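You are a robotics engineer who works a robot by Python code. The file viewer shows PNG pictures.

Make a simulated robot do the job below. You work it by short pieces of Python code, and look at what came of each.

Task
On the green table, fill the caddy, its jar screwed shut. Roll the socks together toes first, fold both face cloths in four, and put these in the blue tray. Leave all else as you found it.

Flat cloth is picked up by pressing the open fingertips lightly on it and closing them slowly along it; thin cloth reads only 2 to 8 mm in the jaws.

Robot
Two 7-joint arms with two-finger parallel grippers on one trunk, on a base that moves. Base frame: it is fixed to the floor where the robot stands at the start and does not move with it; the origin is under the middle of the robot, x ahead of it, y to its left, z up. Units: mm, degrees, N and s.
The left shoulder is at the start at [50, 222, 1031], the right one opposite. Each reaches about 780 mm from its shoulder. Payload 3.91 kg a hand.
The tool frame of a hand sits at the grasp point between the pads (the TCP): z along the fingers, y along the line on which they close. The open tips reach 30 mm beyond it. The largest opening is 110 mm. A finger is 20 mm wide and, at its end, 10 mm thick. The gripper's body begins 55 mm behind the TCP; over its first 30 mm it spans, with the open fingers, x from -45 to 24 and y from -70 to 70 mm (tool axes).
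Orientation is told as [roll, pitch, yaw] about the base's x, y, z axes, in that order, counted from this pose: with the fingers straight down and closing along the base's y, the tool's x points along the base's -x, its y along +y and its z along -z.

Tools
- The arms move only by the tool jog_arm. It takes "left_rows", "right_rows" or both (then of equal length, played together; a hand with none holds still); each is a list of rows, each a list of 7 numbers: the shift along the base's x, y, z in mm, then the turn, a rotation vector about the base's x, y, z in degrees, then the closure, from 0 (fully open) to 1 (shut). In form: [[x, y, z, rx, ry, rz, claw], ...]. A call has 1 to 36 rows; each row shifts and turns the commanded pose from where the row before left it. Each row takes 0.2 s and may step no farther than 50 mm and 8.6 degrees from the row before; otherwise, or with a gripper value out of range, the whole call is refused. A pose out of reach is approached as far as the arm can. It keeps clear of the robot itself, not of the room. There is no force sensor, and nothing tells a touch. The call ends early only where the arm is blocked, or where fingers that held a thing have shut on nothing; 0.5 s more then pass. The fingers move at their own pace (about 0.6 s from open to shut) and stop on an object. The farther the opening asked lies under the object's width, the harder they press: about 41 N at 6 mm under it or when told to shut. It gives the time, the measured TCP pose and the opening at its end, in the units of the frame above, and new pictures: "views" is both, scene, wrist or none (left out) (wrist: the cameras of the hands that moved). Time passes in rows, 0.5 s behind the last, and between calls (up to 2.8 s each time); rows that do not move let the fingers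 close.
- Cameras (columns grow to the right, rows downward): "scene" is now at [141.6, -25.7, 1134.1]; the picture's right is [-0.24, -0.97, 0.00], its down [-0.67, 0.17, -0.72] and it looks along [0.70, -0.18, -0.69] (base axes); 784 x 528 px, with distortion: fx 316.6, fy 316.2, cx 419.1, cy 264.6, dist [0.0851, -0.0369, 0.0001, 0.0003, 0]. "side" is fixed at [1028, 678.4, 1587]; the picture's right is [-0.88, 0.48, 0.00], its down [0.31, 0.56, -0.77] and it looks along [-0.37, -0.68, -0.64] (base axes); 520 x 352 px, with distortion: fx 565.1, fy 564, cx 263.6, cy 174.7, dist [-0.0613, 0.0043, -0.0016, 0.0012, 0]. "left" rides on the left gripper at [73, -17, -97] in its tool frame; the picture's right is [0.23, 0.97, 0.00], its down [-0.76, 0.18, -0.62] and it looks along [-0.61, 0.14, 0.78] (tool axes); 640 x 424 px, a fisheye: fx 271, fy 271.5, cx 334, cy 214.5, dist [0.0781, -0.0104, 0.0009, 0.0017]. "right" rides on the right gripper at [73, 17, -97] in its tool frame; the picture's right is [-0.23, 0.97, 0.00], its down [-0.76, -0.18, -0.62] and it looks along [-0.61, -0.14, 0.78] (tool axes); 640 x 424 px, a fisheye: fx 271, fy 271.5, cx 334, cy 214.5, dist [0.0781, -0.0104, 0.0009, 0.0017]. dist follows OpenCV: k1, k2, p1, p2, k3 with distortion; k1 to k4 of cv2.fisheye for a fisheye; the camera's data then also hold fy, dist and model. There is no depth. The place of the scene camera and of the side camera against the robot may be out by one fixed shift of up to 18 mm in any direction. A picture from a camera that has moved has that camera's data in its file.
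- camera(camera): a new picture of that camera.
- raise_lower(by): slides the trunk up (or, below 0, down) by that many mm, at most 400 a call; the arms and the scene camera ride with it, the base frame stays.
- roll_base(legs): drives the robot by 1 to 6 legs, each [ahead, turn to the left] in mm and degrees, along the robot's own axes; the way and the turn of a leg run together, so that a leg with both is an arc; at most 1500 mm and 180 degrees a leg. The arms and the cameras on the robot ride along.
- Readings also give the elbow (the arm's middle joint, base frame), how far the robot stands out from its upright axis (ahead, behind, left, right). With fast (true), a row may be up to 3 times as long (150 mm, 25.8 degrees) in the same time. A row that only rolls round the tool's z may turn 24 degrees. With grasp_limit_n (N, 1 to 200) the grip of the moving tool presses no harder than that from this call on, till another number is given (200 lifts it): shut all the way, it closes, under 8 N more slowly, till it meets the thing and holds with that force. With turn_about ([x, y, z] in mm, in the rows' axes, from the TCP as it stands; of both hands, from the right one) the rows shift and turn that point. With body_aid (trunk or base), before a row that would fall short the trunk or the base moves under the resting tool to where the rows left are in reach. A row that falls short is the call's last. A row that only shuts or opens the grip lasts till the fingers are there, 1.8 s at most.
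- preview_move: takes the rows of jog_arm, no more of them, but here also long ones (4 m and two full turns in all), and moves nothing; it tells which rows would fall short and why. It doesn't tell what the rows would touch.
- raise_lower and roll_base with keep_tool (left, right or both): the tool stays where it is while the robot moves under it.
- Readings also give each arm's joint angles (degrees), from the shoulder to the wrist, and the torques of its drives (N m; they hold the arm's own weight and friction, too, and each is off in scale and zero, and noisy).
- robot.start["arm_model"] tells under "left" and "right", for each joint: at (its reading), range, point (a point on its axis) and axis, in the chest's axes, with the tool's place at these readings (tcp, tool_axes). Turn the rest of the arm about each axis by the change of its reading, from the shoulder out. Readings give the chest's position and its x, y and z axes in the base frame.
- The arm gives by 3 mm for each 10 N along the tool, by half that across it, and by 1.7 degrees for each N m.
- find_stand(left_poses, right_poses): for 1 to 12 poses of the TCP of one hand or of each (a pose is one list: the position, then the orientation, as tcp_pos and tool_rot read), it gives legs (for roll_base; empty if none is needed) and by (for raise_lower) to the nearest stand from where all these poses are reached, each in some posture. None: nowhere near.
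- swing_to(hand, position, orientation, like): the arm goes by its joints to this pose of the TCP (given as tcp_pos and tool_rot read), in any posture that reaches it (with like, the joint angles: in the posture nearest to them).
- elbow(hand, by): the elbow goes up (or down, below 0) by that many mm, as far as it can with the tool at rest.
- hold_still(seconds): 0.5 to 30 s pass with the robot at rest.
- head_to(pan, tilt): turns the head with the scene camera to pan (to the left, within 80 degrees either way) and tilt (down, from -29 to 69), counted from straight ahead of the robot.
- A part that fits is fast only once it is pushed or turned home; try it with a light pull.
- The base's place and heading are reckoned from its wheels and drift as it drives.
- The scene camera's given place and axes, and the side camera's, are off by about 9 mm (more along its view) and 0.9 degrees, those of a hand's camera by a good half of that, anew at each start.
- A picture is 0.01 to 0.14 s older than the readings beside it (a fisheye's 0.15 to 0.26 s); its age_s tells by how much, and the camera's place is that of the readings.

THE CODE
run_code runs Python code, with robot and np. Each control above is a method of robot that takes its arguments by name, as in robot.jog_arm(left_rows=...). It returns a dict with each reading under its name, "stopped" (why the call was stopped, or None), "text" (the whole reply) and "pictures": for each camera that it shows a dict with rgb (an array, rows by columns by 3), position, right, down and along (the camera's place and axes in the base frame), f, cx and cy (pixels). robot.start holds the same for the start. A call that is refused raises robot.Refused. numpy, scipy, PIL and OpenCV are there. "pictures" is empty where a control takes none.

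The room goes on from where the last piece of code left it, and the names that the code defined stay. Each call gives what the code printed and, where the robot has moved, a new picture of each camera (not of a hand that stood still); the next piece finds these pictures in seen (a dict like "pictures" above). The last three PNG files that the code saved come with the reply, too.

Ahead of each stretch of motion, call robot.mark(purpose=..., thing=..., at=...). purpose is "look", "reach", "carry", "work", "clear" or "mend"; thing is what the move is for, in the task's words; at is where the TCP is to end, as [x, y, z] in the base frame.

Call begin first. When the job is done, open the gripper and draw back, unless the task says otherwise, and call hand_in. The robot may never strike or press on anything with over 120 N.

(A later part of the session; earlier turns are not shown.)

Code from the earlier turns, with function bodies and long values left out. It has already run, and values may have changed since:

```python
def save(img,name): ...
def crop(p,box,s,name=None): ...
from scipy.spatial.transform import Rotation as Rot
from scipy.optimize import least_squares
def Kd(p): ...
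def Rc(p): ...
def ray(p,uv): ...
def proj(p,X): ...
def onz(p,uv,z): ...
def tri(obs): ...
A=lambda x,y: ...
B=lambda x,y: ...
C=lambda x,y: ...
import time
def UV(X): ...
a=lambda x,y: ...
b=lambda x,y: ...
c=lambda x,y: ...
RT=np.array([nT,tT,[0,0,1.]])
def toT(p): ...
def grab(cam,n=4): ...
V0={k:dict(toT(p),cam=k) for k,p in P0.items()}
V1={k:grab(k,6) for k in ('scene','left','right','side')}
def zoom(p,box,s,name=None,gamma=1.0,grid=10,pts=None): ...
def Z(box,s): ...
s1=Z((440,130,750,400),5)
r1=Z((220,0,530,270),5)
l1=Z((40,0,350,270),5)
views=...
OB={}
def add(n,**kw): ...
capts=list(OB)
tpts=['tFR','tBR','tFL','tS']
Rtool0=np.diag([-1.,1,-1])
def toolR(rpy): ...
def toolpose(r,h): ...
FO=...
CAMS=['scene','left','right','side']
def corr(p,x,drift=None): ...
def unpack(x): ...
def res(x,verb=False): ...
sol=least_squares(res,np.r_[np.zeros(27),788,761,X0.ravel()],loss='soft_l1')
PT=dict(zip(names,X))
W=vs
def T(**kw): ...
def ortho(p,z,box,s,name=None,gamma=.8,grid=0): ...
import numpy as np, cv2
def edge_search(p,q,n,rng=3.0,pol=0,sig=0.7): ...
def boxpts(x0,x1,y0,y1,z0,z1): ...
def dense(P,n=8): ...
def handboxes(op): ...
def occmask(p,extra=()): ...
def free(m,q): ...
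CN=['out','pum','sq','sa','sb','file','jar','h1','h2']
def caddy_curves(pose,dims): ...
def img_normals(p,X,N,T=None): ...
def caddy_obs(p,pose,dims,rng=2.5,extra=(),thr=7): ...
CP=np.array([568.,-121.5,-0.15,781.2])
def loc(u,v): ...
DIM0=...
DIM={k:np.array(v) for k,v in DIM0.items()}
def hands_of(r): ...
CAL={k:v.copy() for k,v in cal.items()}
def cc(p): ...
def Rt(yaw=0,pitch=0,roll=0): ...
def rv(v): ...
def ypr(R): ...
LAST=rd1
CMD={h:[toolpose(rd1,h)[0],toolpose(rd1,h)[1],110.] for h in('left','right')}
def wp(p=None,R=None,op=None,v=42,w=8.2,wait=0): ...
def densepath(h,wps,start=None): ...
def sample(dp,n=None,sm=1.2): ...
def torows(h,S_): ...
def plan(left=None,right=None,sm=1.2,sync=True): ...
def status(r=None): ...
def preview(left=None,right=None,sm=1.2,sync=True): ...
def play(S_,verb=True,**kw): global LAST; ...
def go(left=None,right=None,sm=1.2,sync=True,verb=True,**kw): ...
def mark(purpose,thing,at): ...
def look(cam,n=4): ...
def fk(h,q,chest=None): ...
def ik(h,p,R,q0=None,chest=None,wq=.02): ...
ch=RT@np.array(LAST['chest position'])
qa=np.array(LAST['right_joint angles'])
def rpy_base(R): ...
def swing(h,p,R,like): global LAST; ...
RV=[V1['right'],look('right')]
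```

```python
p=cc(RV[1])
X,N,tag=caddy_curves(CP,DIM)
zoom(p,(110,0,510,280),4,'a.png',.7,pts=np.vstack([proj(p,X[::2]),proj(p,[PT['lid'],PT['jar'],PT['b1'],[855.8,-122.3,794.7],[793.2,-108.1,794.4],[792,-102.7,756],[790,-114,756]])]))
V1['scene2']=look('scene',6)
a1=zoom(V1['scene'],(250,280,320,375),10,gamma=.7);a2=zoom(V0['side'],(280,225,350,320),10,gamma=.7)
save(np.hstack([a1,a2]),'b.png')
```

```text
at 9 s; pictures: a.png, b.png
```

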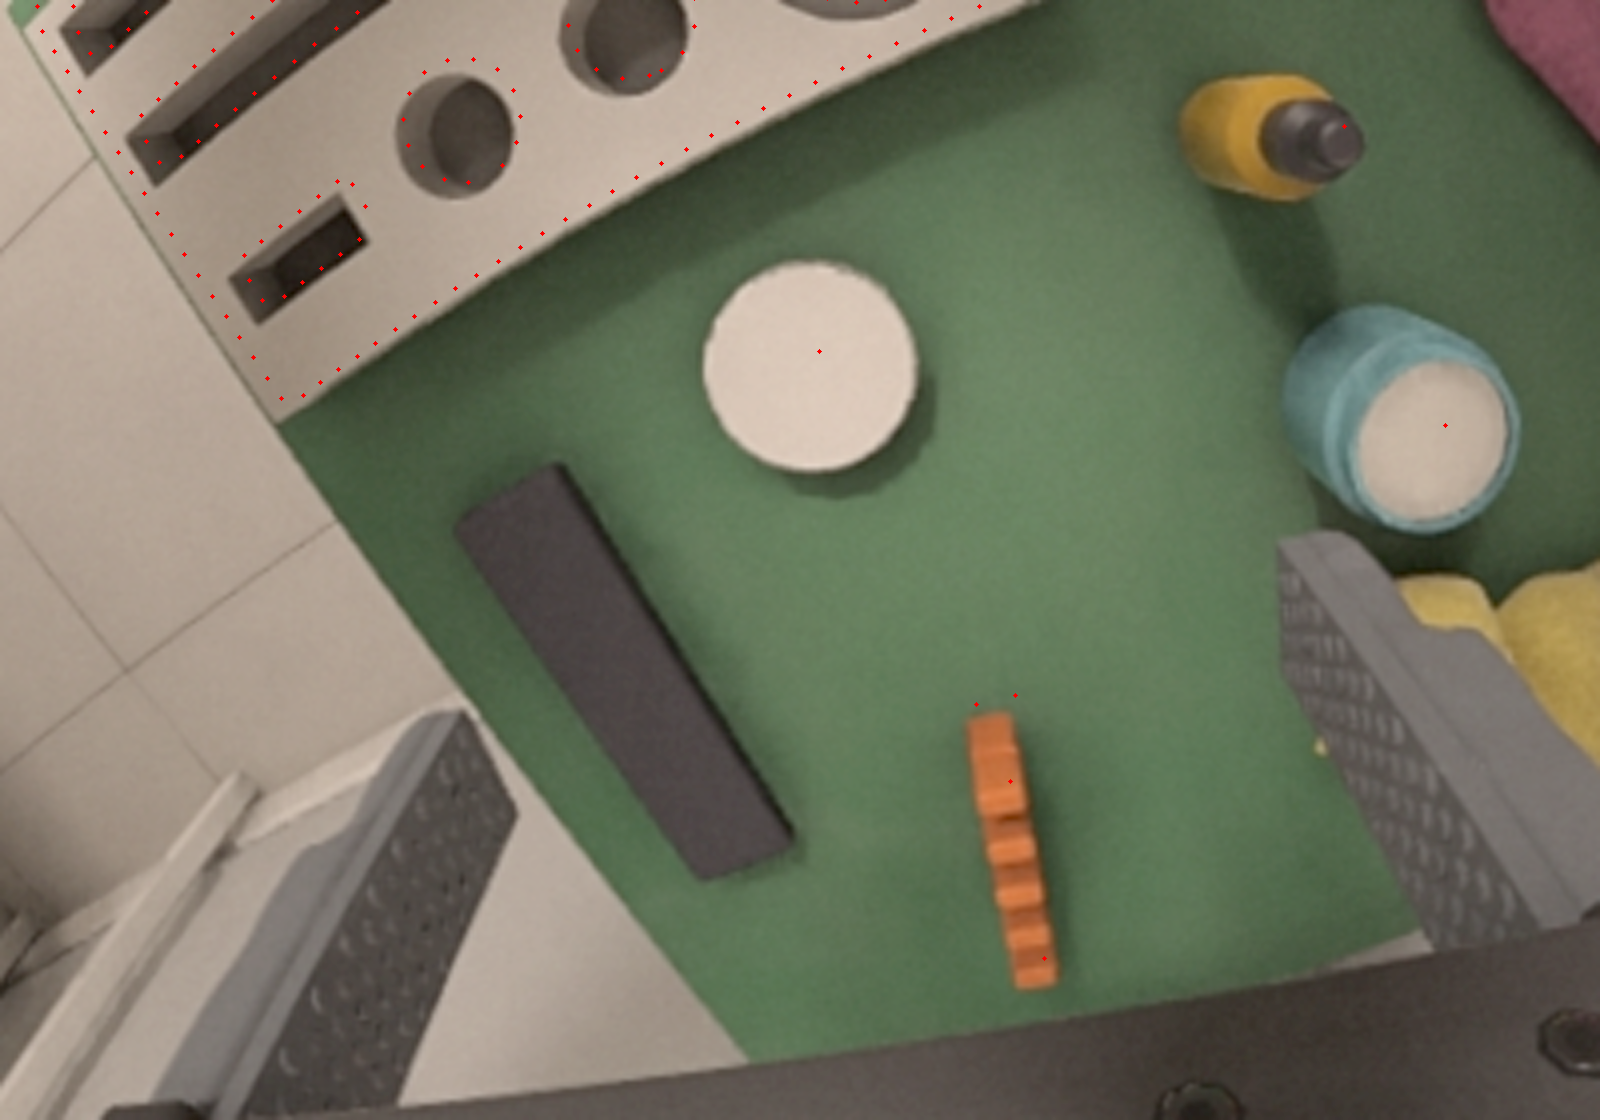

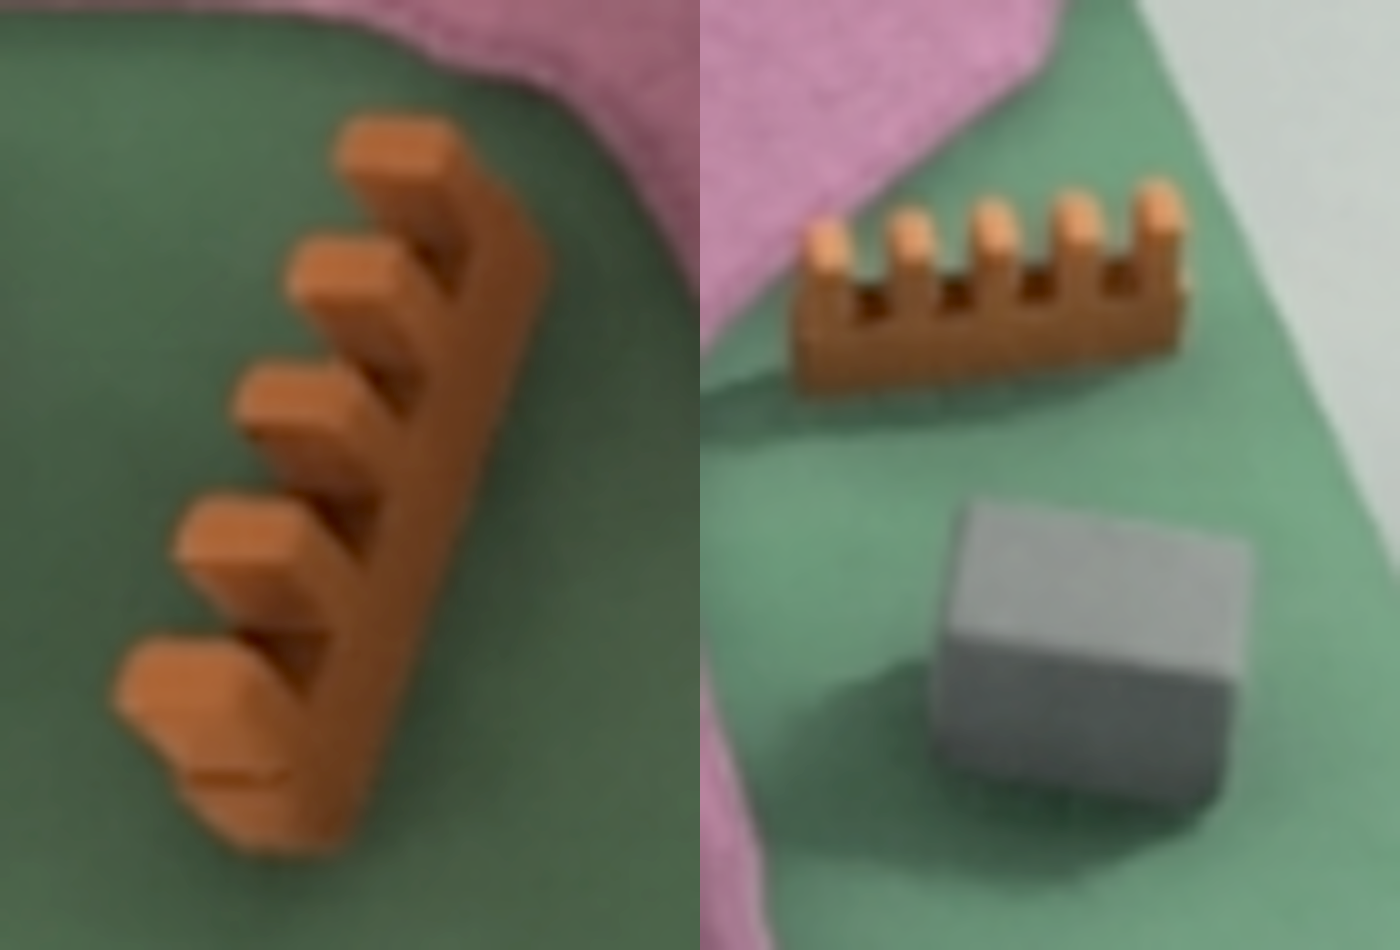

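```python
r3=Z((110,0,510,280),4)
views['R2']=RV[1]
for k,s in (('S1','scene'),('R1','right'),('L1','left')): views[k]=V1[s]
add('cBR',R2=r3(276,425));add('fBL',R2=r3(371,243));add('fBR',R2=r3(258,325));add('fFR',R2=r3(229,279));add('fFL',R2=r3(341,192))
add('aBR',R2=r3(153,188));add('aFR',R2=r3(125,135));add('bBR',R2=r3(86,78));add('bFR',R2=r3(59,29))
add('lid',R2=r3(811,366));add('jar',R2=r3(1432,441))
add('file1',S1=s1(742,276),R1=r1(585,1054),L1=l1(225,566),R2=r3(784,848))
add('file2',S1=s1(847,271),R1=r1(491,1070),L1=l1(166,560),R2=r3(699,885))
OB['b1']={'S1':s1(255,450),'R1':r1(1200,654),'L1':l1(594,167),'R2':r3(1341,147)}
for k in('pc','pd','tS'): OB.pop(k,None)
EDG={}   # view -> (idx,e,n)
def flatd(d): return np.concatenate([d[k] for k in CN])[2:]
def unflat(x):
    x=np.r_[0,0,x];o={};i=0
    for k in CN: o[k]=x[i:i+len(DIM0[k])];i+=len(DIM0[k])
    return o
from scipy.sparse import lil_matrix
VP={}
DR=sol.x[24:27].copy();ZT=756.
FW=np.array([9.5,30.])
def BA(use_edges=True,verb=True,fsig=1.0):
    global CAL,CP,DIM,PT,DR,ZT,W,FW
    vn=list(views);names=[n for n in OB if len(OB[n])>1]
    X0=np.array([PT[n] if n in PT else tri([(cc(views[v]),uv) for v,uv in OB[n].items()])[0] for n in names])
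    nd=len(flatd(DIM))
    x0=np.r_[np.concatenate([CAL[k] for k in CAMS]),DR,ZT,CP,flatd(DIM),FW,np.concatenate([VP.get(v,np.zeros(6)) for v in vn]),X0.ravel()]
    def un(x):
        cal={k:x[6*i:6*i+6] for i,k in enumerate(CAMS)};i=34+nd
        vp={v:x[i+6*j:i+6*j+6] for j,v in enumerate(vn)}
        vs={k:corr(p,cal[p['cam']]+vp[k],x[24:27] if k in('S0','R0','L0') else None) for k,p in views.items()}
        return cal,vs,vp,x[27],x[28:32],unflat(x[32:32+nd]),x[32+nd:34+nd],x[i+6*len(vn):].reshape(-1,3)
    IDX={v:[i for i,n in enumerate(names) if v in OB[n]] for v in vn};UVs={v:np.array([OB[names[i]][v] for i in IDX[v]]) for v in vn}
    ic=[i for i,n in enumerate(names) if n in capts];it=[i for i,n in enumerate(names) if n in tpts]
    def res(x,verb=False):
        cal,vs,vp,zt,cp,dim,fw,X=un(x);out=[]
        XC=caddy_curves(cp,dim)[0]
        for v in vn:
            s=''
            if IDX[v]:
                e=proj(vs[v],X[IDX[v]])-UVs[v];out.append(e.ravel()/.5);s+='pts %.2f '%np.sqrt((e**2).mean())
            if use_edges and v in EDG:
                idx,e,n=EDG[v];d=((proj(vs[v],XC[idx])-e)*n).sum(1);out.append(d/.6);s+='edges n=%d %.2f+-%.2f'%(len(d),d.mean(),d.std())
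            out.append(vp[v]/([.4]*3+[.1]*3))
            if verb: print(v,s,vp[v])
        for v,h,pt,uv in FO:
            p=views[v];t,R,_=p['hands'][h];pt=np.array([np.sign(pt[0])*fw[0],pt[1],fw[1]])
            e=proj(corr(p,cal[h]),t+R@pt)[0]-uv;out.append(e/fsig)
            if verb: print(e,end='')
        out+=[(X[ic,2]-cp[3])/.15,(X[it,2]-zt)/.3,x[24:27]/[5,5,.7],(fw-[10,30])/[1,.5],(flatd(dim)-flatd({k:np.array(v) for k,v in DIM0.items()}))/2]
        for k,s in zip(CAMS,(8,4,4,12)): out+=[cal[k][:3]/(np.array([1,1,1.5])*s),cal[k][3:]/(0.7 if s>4 else .45)]
        return np.concatenate(out)
    s=least_squares(res,x0,loss='soft_l1',max_nfev=25,x_scale='jac')
    if verb: res(s.x,True)
    CAL,W,vp,ZT,CP,DIM,FW,X=un(s.x);VP.update(vp);DR=s.x[24:27];PT.update(dict(zip(names,X)))
    sd=np.sqrt(np.diag(np.linalg.inv(s.jac.T@s.jac)))
    if verb: print();print({k:v.round(2).tolist() for k,v in CAL.items()},'\nsd',sd[:32].round(2),'\nZT',ZT,'CP',CP,'FW',FW,DR)
t0=time.time();BA(False,False)
CP[:2]=np.mean([PT[k][:2] for k in('cBL','cBR','cFL','cFR')],0)
for v in('S1','R1','R2'): EDG[v]=caddy_obs(W[v],CP,DIM,rng=3)
BA();print(time.time()-t0,DIM)
```

```text
Traceback (most recent call last):
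  File "code16", line 58, in <module>
    t0=time.time();BA(False,False)
                   ~~^^^^^^^^^^^^^
  File "code16", line 56, in BA
    sd=np.sqrt(np.diag(np.linalg.inv(s.jac.T@s.jac)))
                       ~~~~~~~~~~~~~^^^^^^^^^^^^^^^
numpy.linalg.LinAlgError: Singular matrix
at 9 s; pictures: none, as the robot has not moved
```

```python
_inv=np.linalg.inv
def safeinv(A): return _inv(A+1e-6*np.eye(len(A)))
np.linalg.inv=safeinv
t0=time.time()
CP[:2]=np.mean([PT[k][:2] for k in('cBL','cBR','cFL','cFR')],0);CP[2]=-.15
for v in('S1','R1','R2'): EDG[v]=caddy_obs(W[v],CP,DIM,rng=3)
BA()
for v in('S1','R1','R2'): EDG[v]=caddy_obs(W[v],CP,DIM,rng=2)
BA();print(time.time()-t0,DIM)
```

```text
S0 pts 0.38  [ 0.    0.07 -0.24 -0.03 -0.04  0.  ]
D0 pts 0.34  [ 0.    0.01 -0.   -0.01  0.01  0.  ]
R0 pts 0.28  [ 0.    0.1   0.04 -0.03 -0.03  0.  ]
L0 pts 0.30  [-0.05  0.01  0.12 -0.02  0.01  0.02]
S1 pts 0.29 edges n=428 -0.05+-0.18 [-0.02 -0.07  0.24  0.03  0.03  0.  ]
R1 pts 0.34 edges n=523 0.10+-0.16 [-0.26  0.2  -0.16 -0.04 -0.07 -0.  ]
L1 pts 0.26  [-0.17  0.02 -0.03  0.   -0.03 -0.04]
R2 pts 0.38 edges n=168 -0.13+-0.14 [ 0.3  -0.72 -0.08  0.6   0.25 -0.01]
[ 0.53 -0.33][0.6  0.44][-0.93  0.11][-0.21  0.21][ 0.01 -0.54][0.08 0.18][0.59 1.56][ 0.13 -0.63]
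{'scene': [-7.0, 3.65, 0.25, 0.03, -0.2, 0.48], 'left': [1.96, 4.17, 10.98, -0.37, 0.21, -0.16], 'right': [2.97, 2.06, 4.44, 0.09, 0.36, -0.46], 'side': [0.88, 5.52, -2.16, -0.42, 0.57, 0.11]} 
sd [1.13 1.02 0.95 0.12 0.14 0.14 0.47 0.65 0.77 0.18 0.15 0.13 0.53 0.57 0.84 0.14 0.14 0.13 5.14 3.73 4.23 0.19 0.26 0.24 1.   1.28 0.1  1.51 0.75 0.74 0.15
 1.26] 
ZT 756.1062450490294 CP [ 567.66 -121.94   -0.46  781.14] FW [ 9.2  29.93] [-2.73 -0.61 -0.11]
S0 pts 0.38  [ 0.    0.07 -0.24 -0.03 -0.04  0.  ]
D0 pts 0.34  [ 0.    0.01 -0.   -0.01  0.01  0.  ]
R0 pts 0.28  [ 0.    0.1   0.04 -0.03 -0.03  0.  ]
L0 pts 0.30  [-0.05  0.    0.12 -0.02  0.01  0.02]
S1 pts 0.29 edges n=427 -0.05+-0.13 [-0.02 -0.07  0.24  0.03  0.03  0.  ]
R1 pts 0.34 edges n=523 0.10+-0.16 [-0.26  0.2  -0.16 -0.04 -0.07 -0.01]
L1 pts 0.26  [-0.17  0.02 -0.03  0.   -0.04 -0.04]
R2 pts 0.38 edges n=168 -0.13+-0.14 [ 0.29 -0.73 -0.08  0.6   0.25 -0.01]
[ 0.53 -0.33][0.6  0.44][-0.93  0.11][-0.21  0.21][ 0.01 -0.54][0.07 0.18][0.59 1.56][ 0.14 -0.62]
{'scene': [-7.03, 3.66, 0.25, 0.03, -0.2, 0.48], 'left': [1.97, 4.16, 10.98, -0.37, 0.21, -0.17], 'right': [2.97, 2.07, 4.44, 0.09, 0.36, -0.46], 'side': [0.88, 5.52, -2.13, -0.42, 0.57, 0.11]} 
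sd [1.13 1.02 0.95 0.12 0.14 0.14 0.47 0.65 0.77 0.18 0.15 0.13 0.53 0.57 0.84 0.14 0.14 0.13 5.14 3.73 4.23 0.19 0.26 0.24 1.   1.28 0.1  1.51 0.75 0.74 0.15
 1.26] 
ZT 756.113632312252 CP [ 567.66 -121.94   -0.47  781.14] FW [ 9.2  29.93] [-2.73 -0.61 -0.11]
3.8982484340667725 {'out': array([  0.  ,   0.  ,  58.11, 102.05]), 'pum': array([-31.1 ,  65.02,  17.68,  27.98]), 'sq': array([-30.97,  10.85,  13.13,  13.24]), 'sa': array([-12.1 , -55.32,   7.25,  38.96]), 'sb': array([-43.93, -55.29,   7.15,  38.96]), 'file': array([ 30.02, -73.37,   6.93,  17.89]), 'jar': array([24.93, 67.95, 24.73]), 'h1': array([28.05, 15.88, 13.26]), 'h2': array([ 28.  , -26.27,  13.33])}
at 9 s; pictures: none, as the robot has not moved
```

```python
def localize(p,rng=3,extra=(),prior=(3,1.),it=3,verb=True,x0=None):
    x=np.zeros(6) if x0 is None else x0.copy();base=CAL[p['cam']];XC=caddy_curves(CP,DIM)[0]
    for k in range(it):
        idx,e,n=caddy_obs(corr(p,base+x),CP,DIM,rng=rng if k==0 else max(1.5,rng/2**k),extra=extra)
        f=lambda x:np.r_[((proj(corr(p,base+x),XC[idx])-e)*n).sum(1)/.3,x/([prior[0]]*3+[prior[1]]*3)]
        s=least_squares(f,x,loss='cauchy');x=s.x
    if verb: print(p['cam'],'n',len(idx),'rms',(np.median(np.abs(s.fun[:-6]))*.3*1.48).round(2),x)
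    return corr(p,base+x),x,(idx,e,n)
localize(V1['scene'],prior=(1,.2));localize(V1['scene2'],prior=(1,.2));
for k in('position','right','down','along'): print(V1['scene'][k]-V1['scene2'][k])
for v in('R0','R1','R2','L1'):
    p=views[v];t,R,_=p['hands'][p['cam']];print(v,R.T@(p['position']-t),(R.T@Rc(p)).round(4).tolist())
keep=({k:v.copy() for k,v in CAL.items()},dict(VP))
BA(fsig=8)
```

```text
scene n 427 rms 0.09 [-0.59 -0.19  0.84  0.02  0.15  0.03]
scene n 427 rms 0.11 [-0.6  -0.15  0.92  0.03  0.15  0.03]
[0.1  0.03 0.1 ]
[-0. -0.  0.]
[0. 0. 0.]
[ 0. -0.  0.]
R0 [ 72.46  17.47 -97.63] [[-0.2265, -0.7627, -0.6059], [0.974, -0.1764, -0.1422], [0.0017, -0.6224, 0.7827]]
R1 [ 72.32  17.62 -97.63] [[-0.2273, -0.7624, -0.6059], [0.9738, -0.1765, -0.1431], [0.0022, -0.6226, 0.7826]]
R2 [ 72.56  17.52 -97.64] [[-0.2261, -0.7624, -0.6064], [0.9741, -0.1761, -0.1418], [0.0014, -0.6227, 0.7824]]
L1 [ 72.92 -17.26 -97.8 ] [[0.2286, -0.7627, -0.605], [0.9735, 0.1795, 0.1414], [0.0007, -0.6213, 0.7836]]
S0 pts 0.38  [ 0.05  0.01 -0.19 -0.01 -0.01 -0.01]
D0 pts 0.34  [-0.    0.    0.   -0.01  0.01  0.01]
R0 pts 0.29  [ 0.03  0.09  0.06 -0.03 -0.03  0.01]
L0 pts 0.30  [ 0.02 -0.03  0.07 -0.01  0.01  0.03]
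S1 pts 0.29 edges n=427 -0.05+-0.13 [-0.06  0.    0.18  0.01  0.01  0.02]
R1 pts 0.34 edges n=523 0.10+-0.16 [-0.09  0.29 -0.06 -0.08 -0.06  0.02]
L1 pts 0.26  [-0.09  0.04 -0.07 -0.   -0.02 -0.04]
R2 pts 0.40 edges n=168 -0.12+-0.14 [ 0.03 -0.53 -0.02  0.46  0.14 -0.06]
[ 6.51 -0.6 ][6.96 1.35][-0.32  0.71][0.48 1.98][8.1  0.38][7.72 2.56][2.83 1.14][1.78 0.16]
{'scene': [-5.88, 2.48, -3.25, 0.06, -0.02, 0.63], 'left': [-0.33, 4.34, 6.78, -0.36, 0.06, -0.03], 'right': [1.17, 2.32, -0.11, 0.08, 0.23, -0.32], 'side': [-0.07, 0.58, 2.3, -0.4, 0.71, 0.27]} 
sd [1.92 1.86 2.85 0.12 0.17 0.19 1.79 1.81 2.98 0.19 0.18 0.2  1.69 1.66 2.79 0.15 0.16 0.19 5.88 4.39 5.68 0.19 0.28 0.27 1.3  1.47 0.11 3.27 1.73 1.67 0.22
 3.13] 
ZT 761.2002057631686 CP [ 564.97 -123.08   -0.68  786.15] FW [ 9.89 29.99] [-1.94  1.16 -0.12]
at 9 s; pictures: none, as the robot has not moved
```

```python
CAL,VP=keep;BA(verb=False)
print('sill',T(S0=a(975,250),D0=b(335,835)),T(S0=a(995,305),D0=b(340,868)))
print('sep1',T(S1=s1(557,95),R1=r1(771,1200),L1=l1(333,783),R2=r3(1036,978)),T(S1=s1(558,222),R1=r1(793,1052),L1=l1(334,596),R2=r3(1002,802)))
mark('reach','toe separator',(817,-113,812))
go(right=[wp((812,-112,850),Rt(-13),40)],views='none')
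RV.append(look('right'));SV=[V1['scene'],V1['scene2'],look('scene')]
zoom(RV[-1],(170,0,490,260),5,'a.png',.7)
zoom(SV[1],(520,70,760,200),6,'b.png',.7)
zoom(SV[2],(480,60,640,210),8,'c.png',.7);
```

```text
sill (array([895.7, 386.5, 971.8]), np.float64(1.7)) (array([897.3, 386.5, 947.6]), np.float64(1.5))
sep1 (array([ 855.5, -123.4,  795.4]), np.float64(1.0)) (array([ 793.2, -109.1,  794.9]), np.float64(0.8))
L [ 701.3  197.6 1019.1] ypr [0.2 0.  0. ] op 109.8 | err [-0.1 -0.   0. ] [0. 0. 0.] | q [121, 29, -99, 90, -63, 96, -120] tq [9.99, -0.01, 7.47, -3.43, 0.05, 0.14, -0.04]
R [ 811.6 -111.8  849.8] ypr [-12.9   0.4   0.1] op 39.9 | err [-0.4  0.2 -0.2] [0.2 0.4 0.1] | q [104, 30, -113, 71, -73, 79, -130] tq [14.33, 0.1, 4.7, -0.76, -0.03, -0.05, -0.01]
t 10.8 chest [ 263.4   84.2 1030.8] stopped: None
at 11 s; pictures: scene, right, side, a.png, b.png, c.png
```

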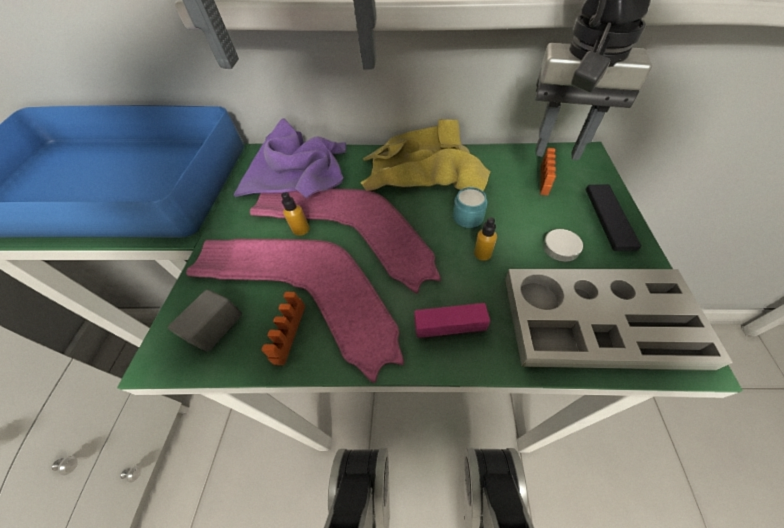

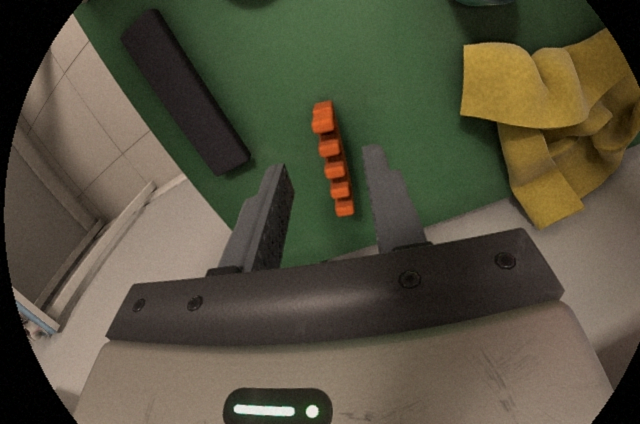

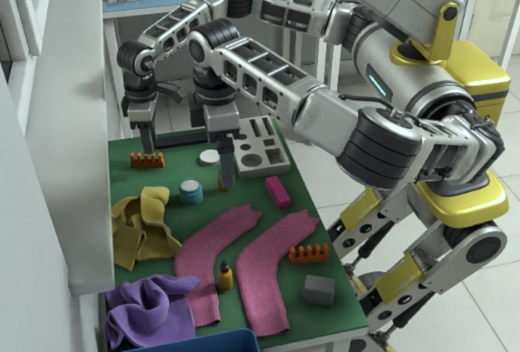

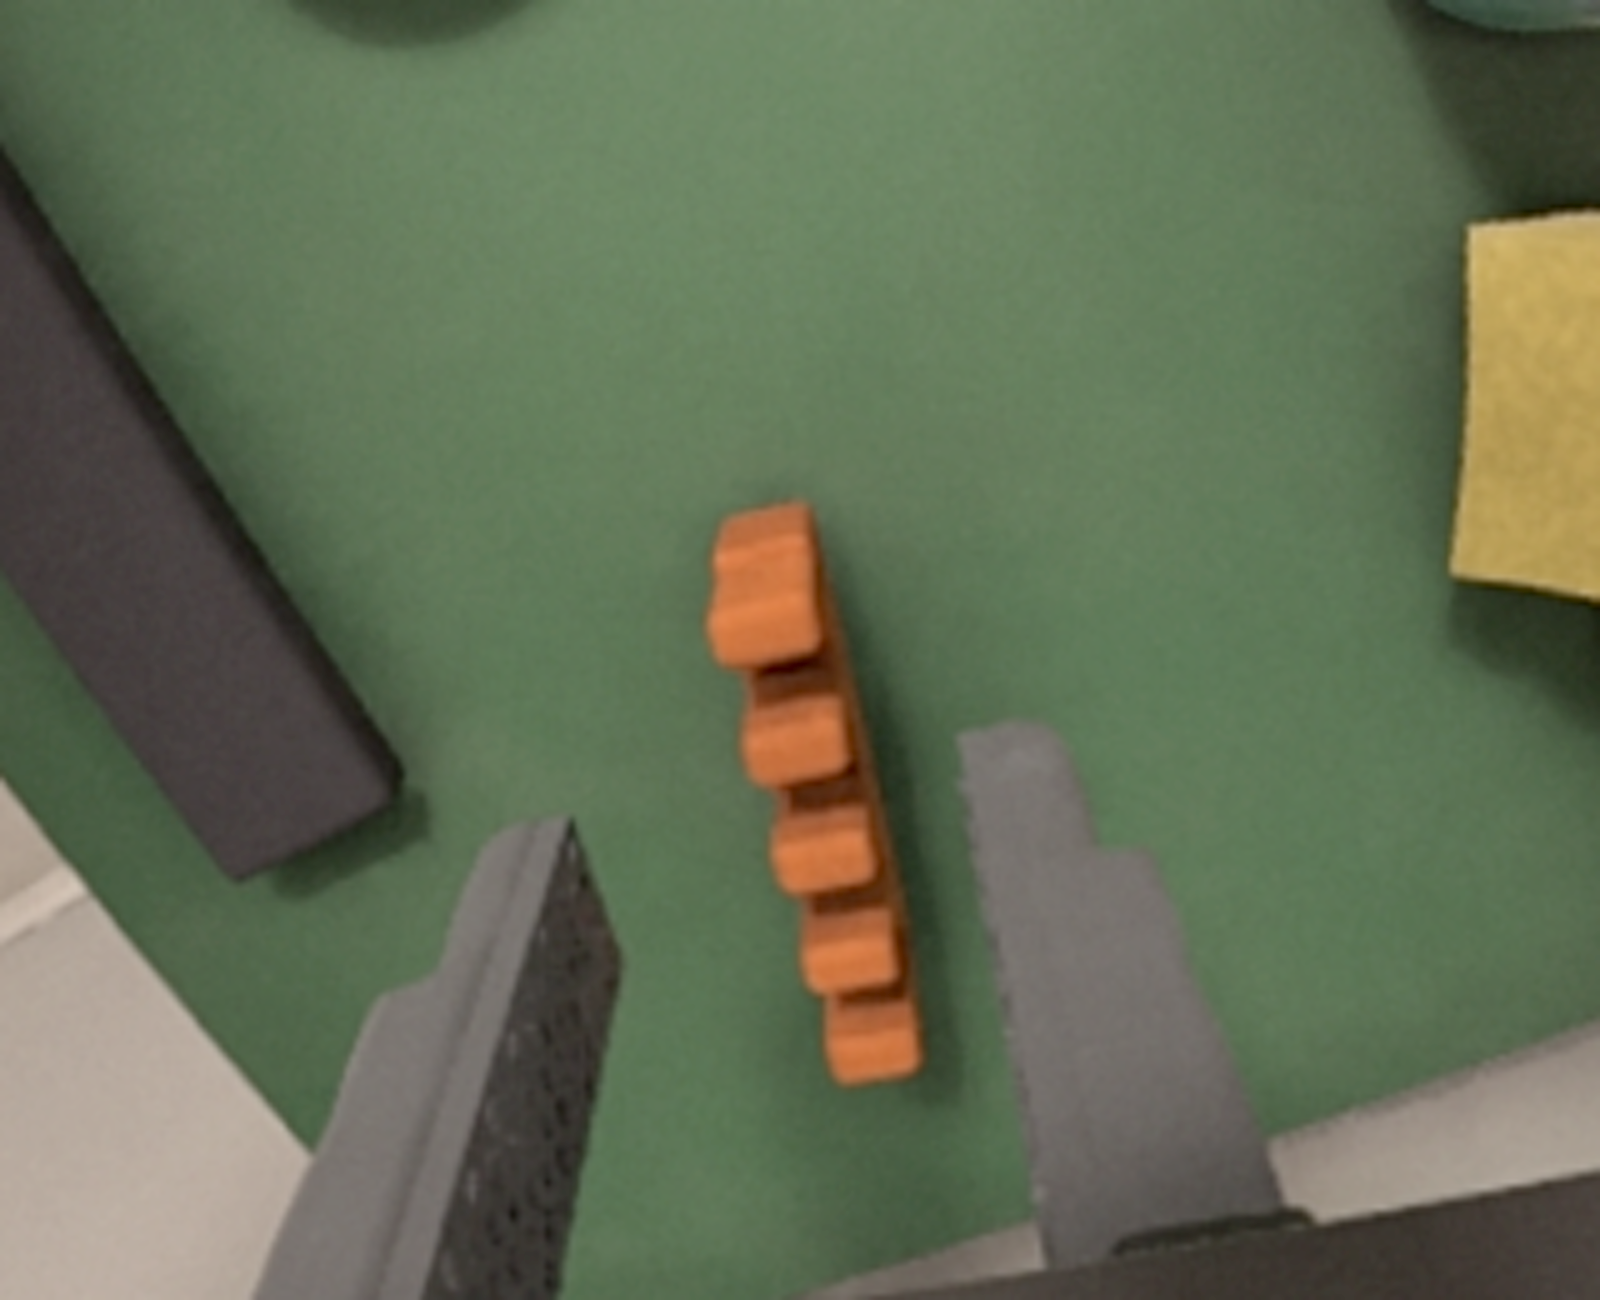

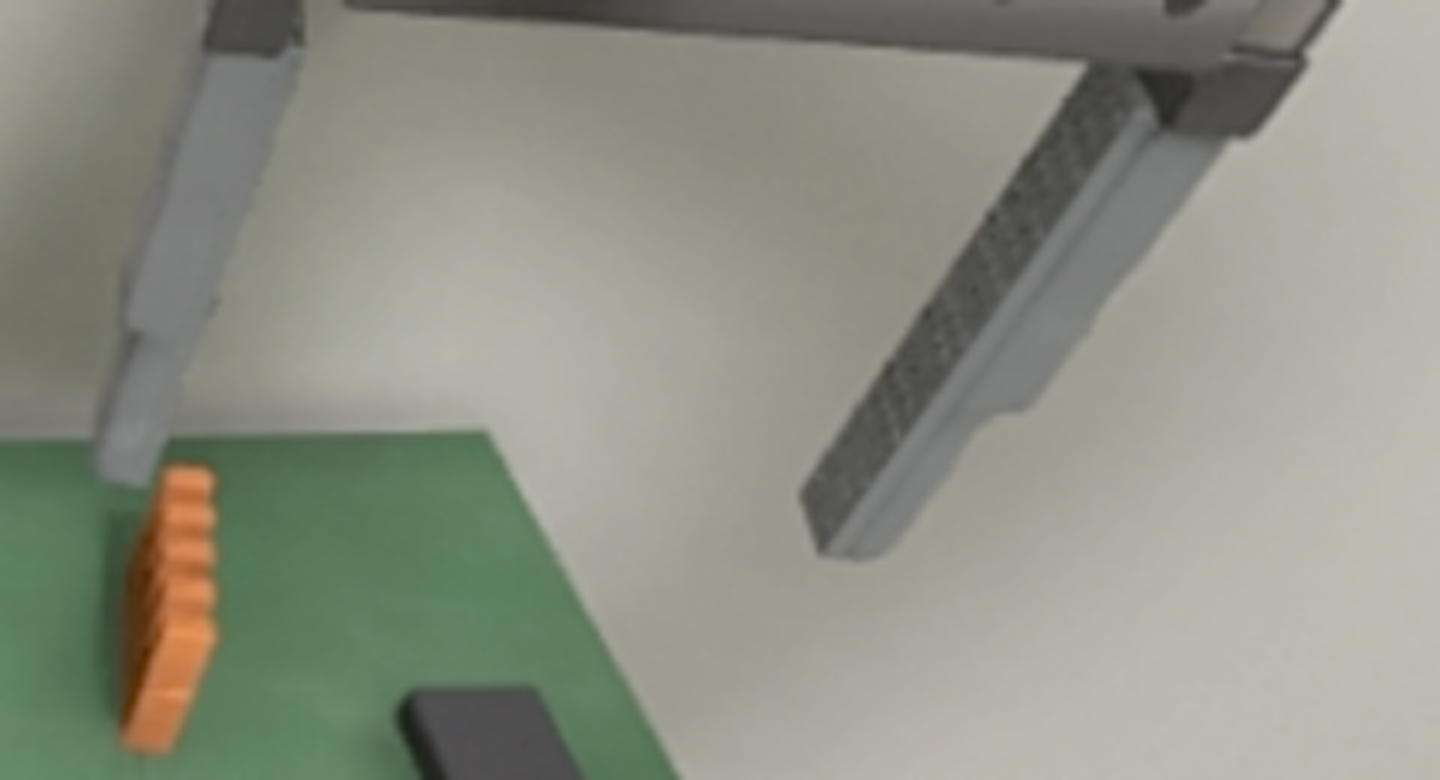

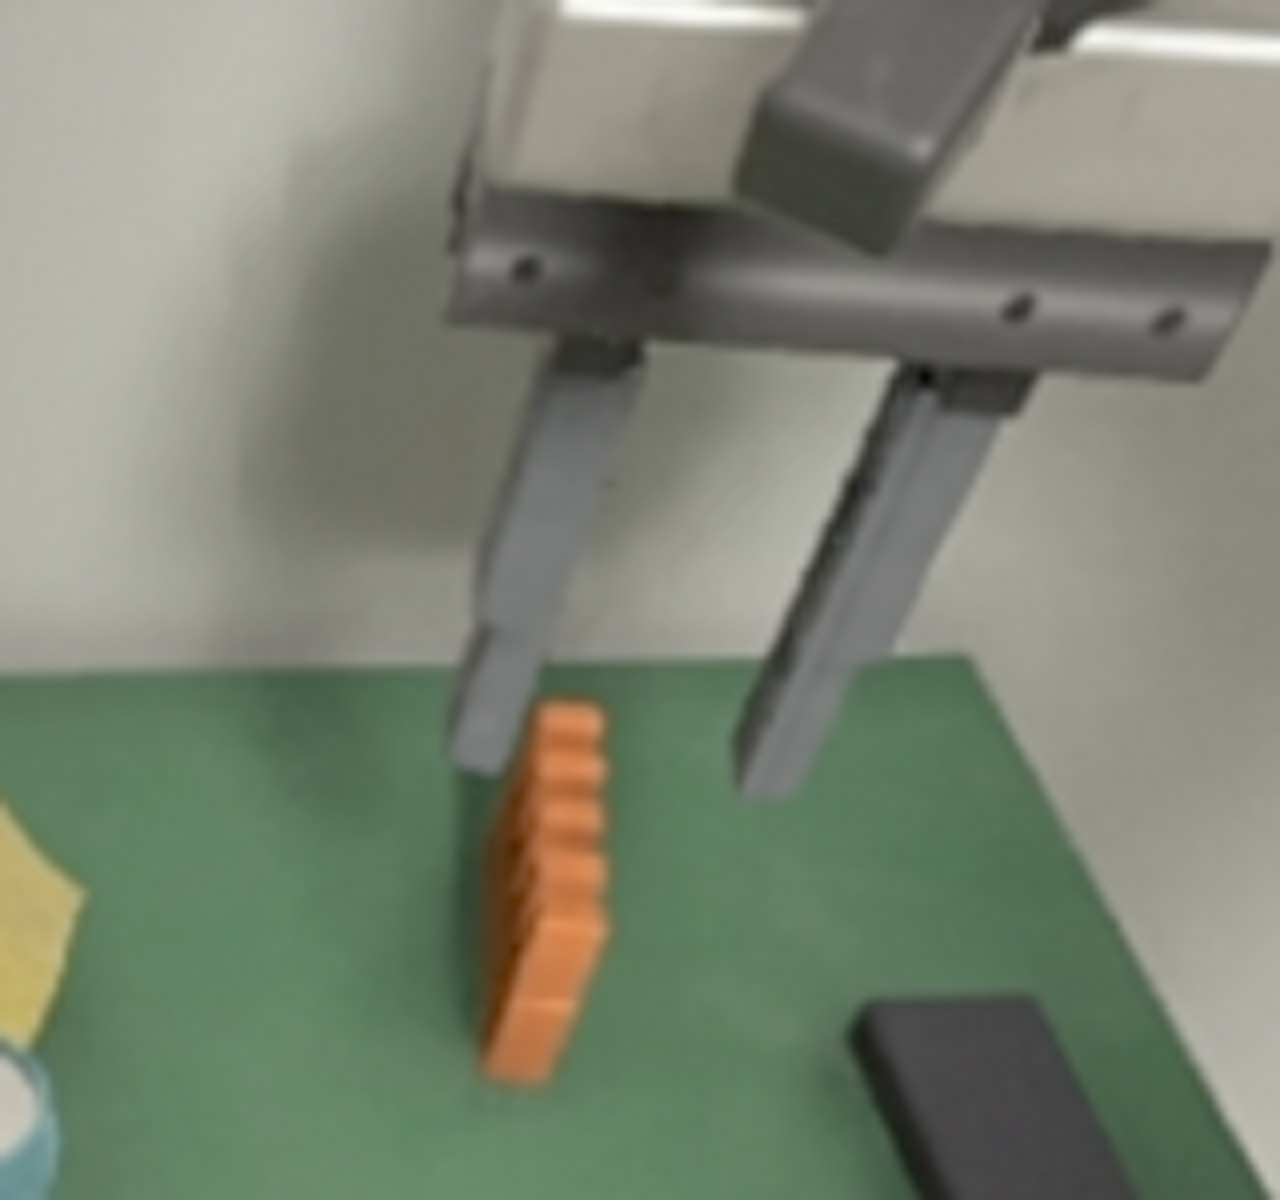

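```python
BAsrc=r'''
def BA(use_edges=True,verb=True,fsig=1.0):
    global CAL,CP,DIM,PT,DR,ZT,W,FW
    vn=list(views);names=[n for n in OB if sum(v in views for v in OB[n])>1]
    X0=np.array([PT[n] if n in PT else tri([(cc(views[v]),uv) for v,uv in OB[n].items()])[0] for n in names])
    nd=len(flatd(DIM))
    x0=np.r_[np.concatenate([CAL[k] for k in CAMS]),DR,ZT,CP,flatd(DIM),FW,np.concatenate([VP.get(v,np.zeros(6)) for v in vn]),X0.ravel()]
    def un(x):
        cal={k:x[6*i:6*i+6] for i,k in enumerate(CAMS)};i=34+nd
        vp={v:x[i+6*j:i+6*j+6] for j,v in enumerate(vn)}
        vs={k:corr(p,cal[p['cam']]+vp[k],x[24:27] if k in('S0','R0','L0') else None) for k,p in views.items()}
        return cal,vs,vp,x[27],x[28:32],unflat(x[32:32+nd]),x[32+nd:34+nd],x[i+6*len(vn):].reshape(-1,3)
    IDX={v:[i for i,n in enumerate(names) if v in OB[n]] for v in vn};UVs={v:np.array([OB[names[i]][v] for i in IDX[v]]) for v in vn}
    ic=[i for i,n in enumerate(names) if n in capts];it=[i for i,n in enumerate(names) if n in tpts]
    D0f=flatd({k:np.array(v) for k,v in DIM0.items()})
    def res(x,verb=False):
        cal,vs,vp,zt,cp,dim,fw,X=un(x);out=[]
        XC=caddy_curves(cp,dim)[0]
        for v in vn:
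            s=''
            if IDX[v]:
                e=proj(vs[v],X[IDX[v]])-UVs[v];out.append(e.ravel()/(.5 if v not in('R3',) else 1.));s+='pts %.2f '%np.sqrt((e**2).mean())
            if use_edges and v in EDG:
                idx,e,n=EDG[v];d=((proj(vs[v],XC[idx])-e)*n).sum(1);out.append(d/.6);s+='edges n=%d %.2f+-%.2f'%(len(d),d.mean(),d.std())
            out.append(vp[v]/(np.array([.4]*3+[.15]*3)*(2.5 if v in('R0','R1') else 1)))
            if verb: print(v,s,vp[v])
        for v,h,pt,uv in FO:
            if isinstance(v,str): p=views[v];cam=corr(p,cal[h])
            else: p=v;cam=vs['S1']
            t,R,op=p['hands'][h];pt=np.array([np.sign(pt[0])*fw[0],np.sign(pt[1])*op/2,fw[1]])
            e=proj(cam,t+R@pt)[0]-uv;out.append(e/fsig)
            if verb: print(e.round(1),end='')
        out+=[(X[ic,2]-cp[3])/.15,(X[it,2]-zt)/.3,x[24:27]/[5,5,.7],(fw-[10,30])/[1,.5],(flatd(dim)-D0f)/2]
        for k,s in zip(CAMS,(8,4,4,12)): out+=[cal[k][:3]/(np.array([1,1,1.5])*s),cal[k][3:]/(0.7 if s>4 else .45)]
        return np.concatenate(out)
    s=least_squares(res,x0,loss='soft_l1',max_nfev=25,x_scale='jac')
    if verb: res(s.x,True)
    CAL,W,vp,ZT,CP,DIM,FW,X=un(s.x);VP.update(vp);DR=s.x[24:27];PT.update(dict(zip(names,X)))
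    sd=np.sqrt(np.diag(safeinv(s.jac.T@s.jac)))
    if verb: print();print({k:v.round(2).tolist() for k,v in CAL.items()},'\nsd',sd[:32].round(2),'\nZT',ZT,'CP',CP,'FW',FW,DR)
'''
np.linalg.inv=_inv
exec(BAsrc)
r4=Z((170,0,490,260),5);s3=Z((520,70,760,200),6);s4=Z((480,60,640,210),8)
views['R3']=RV[2]
FO+=[('R3','right',(10,-1,30),r4(571,817)),('R3','right',(-10,-1,30),r4(622,962)),('R3','right',(10,1,30),r4(956,735)),
 (SV[1],'right',(10,-1,30),s3(820,555)),(SV[1],'right',(-10,-1,30),s3(798,494)),(SV[1],'right',(10,1,30),s3(146,488)),
 (SV[2],'right',(10,-1,30),s4(741,795)),(SV[2],'right',(-10,-1,30),s4(733,750)),(SV[2],'right',(10,1,30),s4(499,776))]
add('file2',R3=r4(237,884));add('file1',R3=r4(393,803))
add('ye',R3=r4(1450,576),R2=r3(1313,748))
add('t1',S1=s1(557,222),R1=r1(793,1052),L1=l1(334,596),R2=r3(1002,802),R3=r4(767,640))
add('t5',S1=s1(557,95),R1=r1(771,1204),L1=l1(331,783),R2=r3(1036,980),R3=r4(876,1064))
BA()
print(PT['t1'],PT['t5'])
```

```text
S0 pts 0.37  [-0.    0.04 -0.17 -0.04 -0.06  0.04]
D0 pts 0.34  [ 0.    0.01 -0.   -0.02  0.01 -0.  ]
R0 pts 0.28  [ 0.1   0.53  0.09 -0.35  0.01  0.  ]
L0 pts 0.30  [-0.06  0.01  0.06 -0.01 -0.02 -0.01]
S1 pts 0.26 edges n=427 -0.06+-0.13 [-0.01 -0.03  0.18  0.04  0.04 -0.02]
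R1 pts 0.33 edges n=523 0.10+-0.16 [-0.4   0.56 -0.16 -0.46  0.07 -0.03]
L1 pts 0.33  [-0.08  0.1  -0.03 -0.04  0.02 -0.13]
R2 pts 0.42 edges n=168 -0.13+-0.15 [ 0.51 -0.09 -0.01  0.33  0.47 -0.01]
R3 pts 0.87  [-0.37  0.21 -0.21 -0.1  -0.3  -0.06]
[ 0.2 -1.3][ 0.2 -0.2][-1.1 -0.3][-0.4  0.2][ 0.3 -1.1][ 0.2 -0.1][0.3 1.8][-0.3 -0.3][ 0.9 -0.2][ 0.9 -0.2][-0.5  0.9][-0.1 -0. ][ 0.4 -0.5][ 0.7 -0.9][-1.1 -0.1][-0.5 -1.9][ 0.7 -0.9]
{'scene': [-5.9, 2.97, 0.34, 0.07, -0.35, 0.26], 'left': [1.69, 4.1, 10.75, -0.41, 0.37, -0.37], 'right': [3.14, 3.0, 4.65, 0.37, 0.39, -0.68], 'side': [4.41, 4.92, -1.96, -0.41, 0.35, -0.07]} 
sd [1.19 1.   0.92 0.14 0.17 0.16 0.51 0.69 0.75 0.2  0.16 0.16 0.65 0.75 0.77 0.27 0.23 0.16 5.21 3.7  4.18 0.22 0.27 0.26 1.07 1.56 0.15 1.31 0.62 0.75 0.16
 1.04] 
ZT 756.6721955141871 CP [ 569.55 -122.3    -0.16  781.86] FW [ 9.28 29.95] [-2.37 -2.02 -0.08]
[ 796.25 -108.52  794.85] [ 857.54 -122.14  796.91]
at 11 s; pictures: none, as the robot has not moved
```

```python
p=cc(RV[2])
tt=onz(p,[r4(767,640),r4(800,757),r4(827,868),r4(852,968),r4(876,1064)],796.2);print(tt)
cen=tt.mean(0);ax=(tt[-1]-tt[0]);ax/=np.linalg.norm(ax);yaw=np.degrees(np.arctan2(ax[1],ax[0]));print(cen,yaw)
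g=cen-8*ax;g[2]=810.5
go(right=[wp(g+[0,0,22],Rt(yaw),30,v=20),wp(g,v=15)],views='none',grasp_limit_n=18)
go(right=[wp(op=0)],sm=0.01,views='none')
RV.append(look('right'))
zoom(RV[-1],(230,40,430,260),6,'a.png',.7);
```

```text
[[ 796.61 -107.08  796.2 ]
 [ 811.56 -110.07  796.2 ]
 [ 826.74 -113.62  796.2 ]
 [ 841.75 -117.02  796.2 ]
 [ 857.65 -120.59  796.2 ]]
[ 826.86 -113.68  796.2 ] -12.479232675603141
L [ 701.4  197.6 1019.1] ypr [0.2 0.  0. ] op 109.8 | err [0. 0. 0.] [0. 0. 0.] | q [121, 29, -99, 90, -63, 96, -120] tq [10.4, -0.17, 7.51, -3.21, 0.04, 0.1, -0.05]
R [ 818.6 -112.1  810.4] ypr [-12.5   0.    0.2] op 31.9 | err [-0.4 -0.1 -0.1] [ 0.2 -0.  -0. ] | q [100, 29, -114, 69, -75, 75, -131] tq [13.89, 0.24, 4.66, -0.61, 0.0, -0.01, -0.02]
t 11.9 chest [ 263.5   84.2 1030.8] stopped: None
L [ 701.4  197.6 1019.1] ypr [0.2 0.  0. ] op 109.8 | err [0. 0. 0.] [0. 0. 0.] | q [121, 29, -99, 90, -63, 96, -120] tq [10.5, -0.24, 7.66, -3.31, 0.03, 0.1, -0.05]
R [ 818.6 -112.1  810.4] ypr [-12.5   0.    0.2] op 8.7 | err [-0.4 -0.1 -0.1] [ 0.2 -0.  -0. ] | q [100, 29, -114, 69, -75, 75, -131] tq [14.09, -0.23, 4.79, -0.83, 0.07, 0.04, -0.06]
t 13.6 chest [ 263.5   84.2 1030.7] stopped: None
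at 14 s; pictures: scene, right, side, a.png
```

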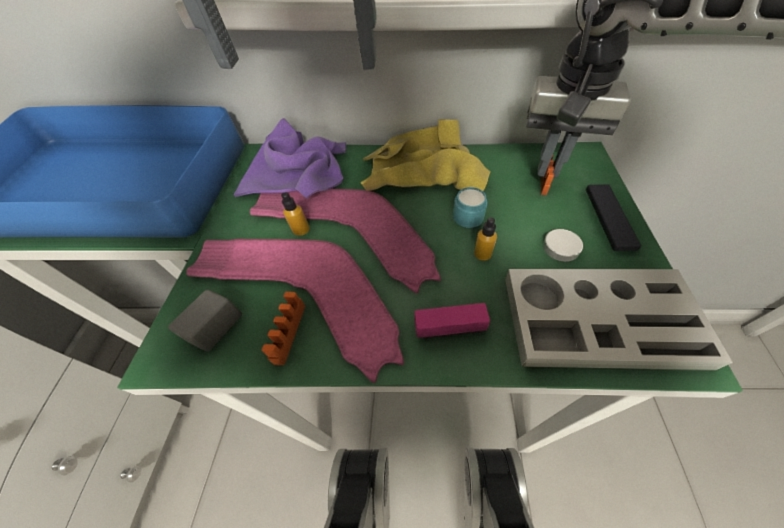

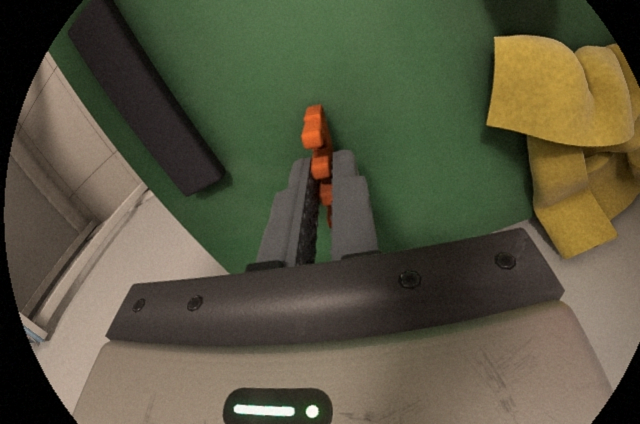

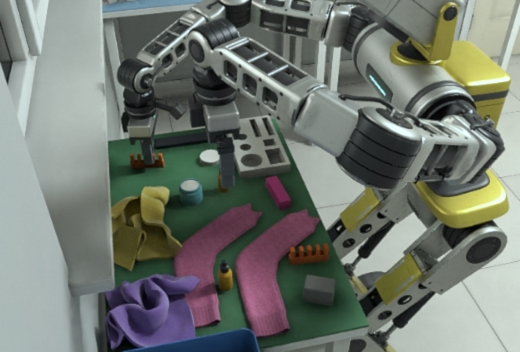

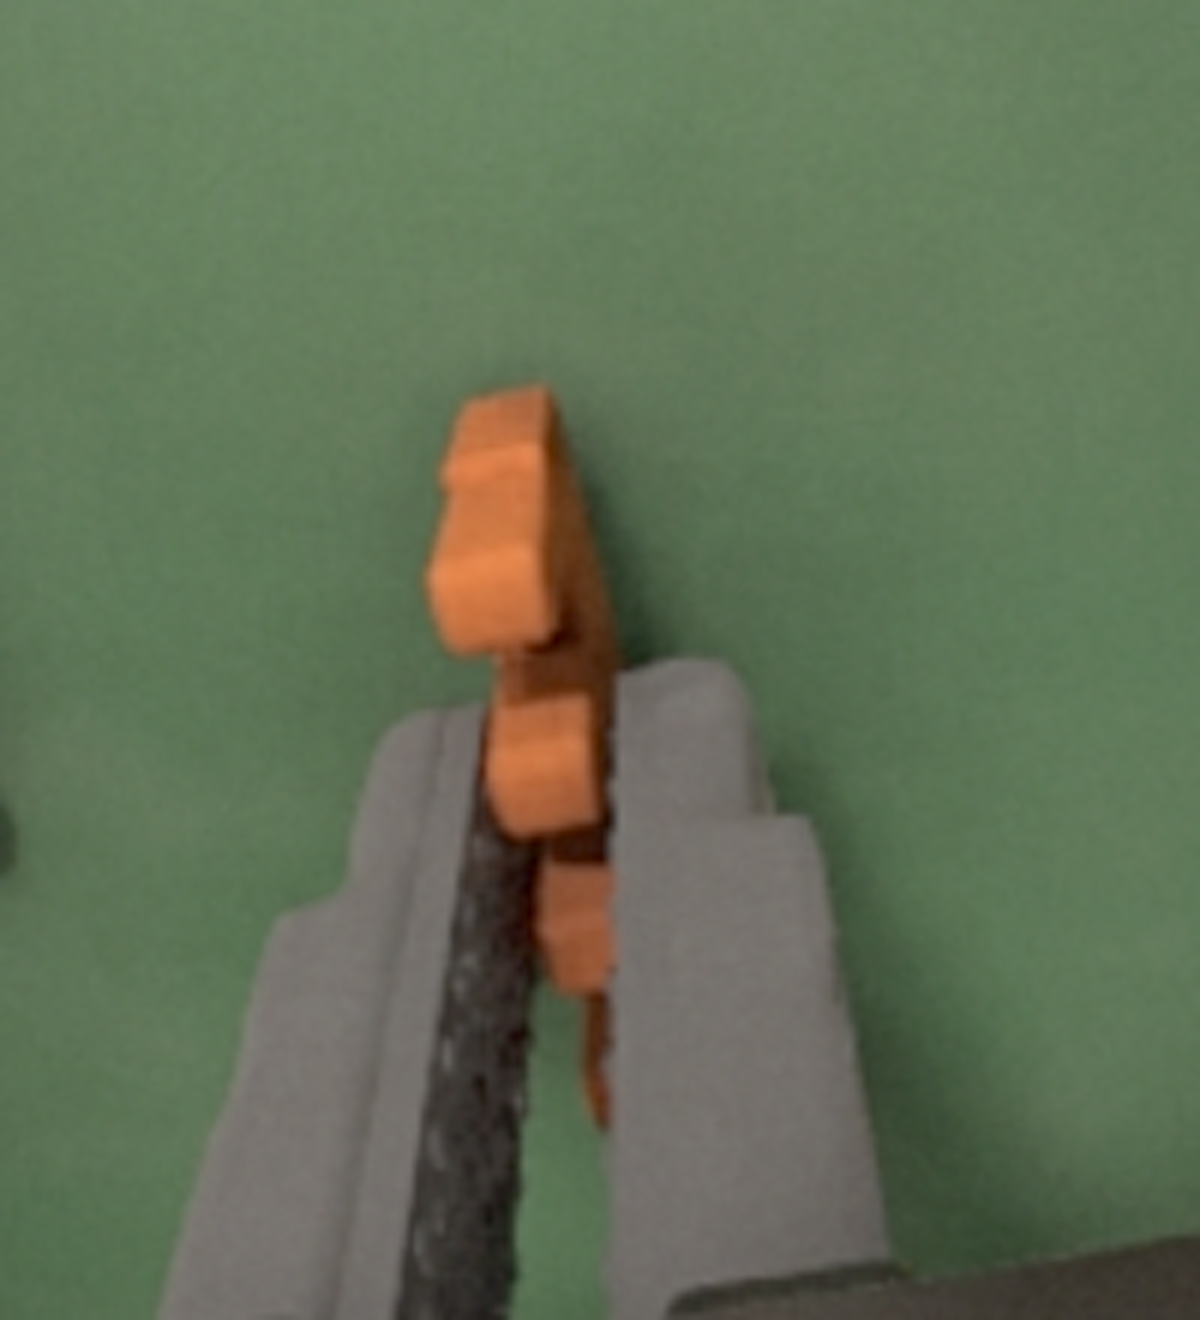

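```python
def pocket(k):
    a=np.radians(CP[2]);Q=np.array([[np.cos(a),-np.sin(a)],[np.sin(a),np.cos(a)]]);return np.r_[Q@DIM[k][:2]+CP[:2],CP[3]]
pk=pocket('sa');print(pk)
tg=pk+[0,8,60]
mark('carry','toe separator',tg-[0,0,26])
c0=CMD['right'][0]
go(right=[wp(c0+[-3,0,30],v=25),wp(tg+[15,0,14],Rt(-90+CP[2])),wp(tg,v=15)],views='none')
RV.append(look('right'));SV.append(look('scene'))
p,x,ob=localize(RV[-1],rng=8)
zoom(RV[-1],(130,0,530,270),4,'a.png',.7,pts=ob[1])
zoom(SV[-1],(560,220,760,390),7,'b.png',.7);
```

```text
[ 557.28 -177.57  781.86]
L [ 701.3  197.6 1019.1] ypr [0.2 0.  0. ] op 109.8 | err [-0.1 -0.   0. ] [0. 0. 0.] | q [121, 29, -99, 90, -63, 96, -120] tq [10.48, -0.43, 7.48, -3.31, 0.02, 0.11, -0.03]
R [ 556.9 -170.   841.5] ypr [-90.3   0.2  -0.2] op 8.4 | err [-0.4 -0.5 -0.4] [ 0.2  0.2 -0.1] | q [122, 72, -124, 138, -86, 80, -26] tq [5.28, -3.36, 4.16, 0.15, 0.0, -0.04, -0.07]
t 16.7 chest [ 263.4   84.2 1031. ] stopped: None
right n 64 rms 0.31 [ 1.96  1.95 -2.76 -0.59 -0.35  0.44]
at 17 s; pictures: scene, right, side, a.png, b.png
```

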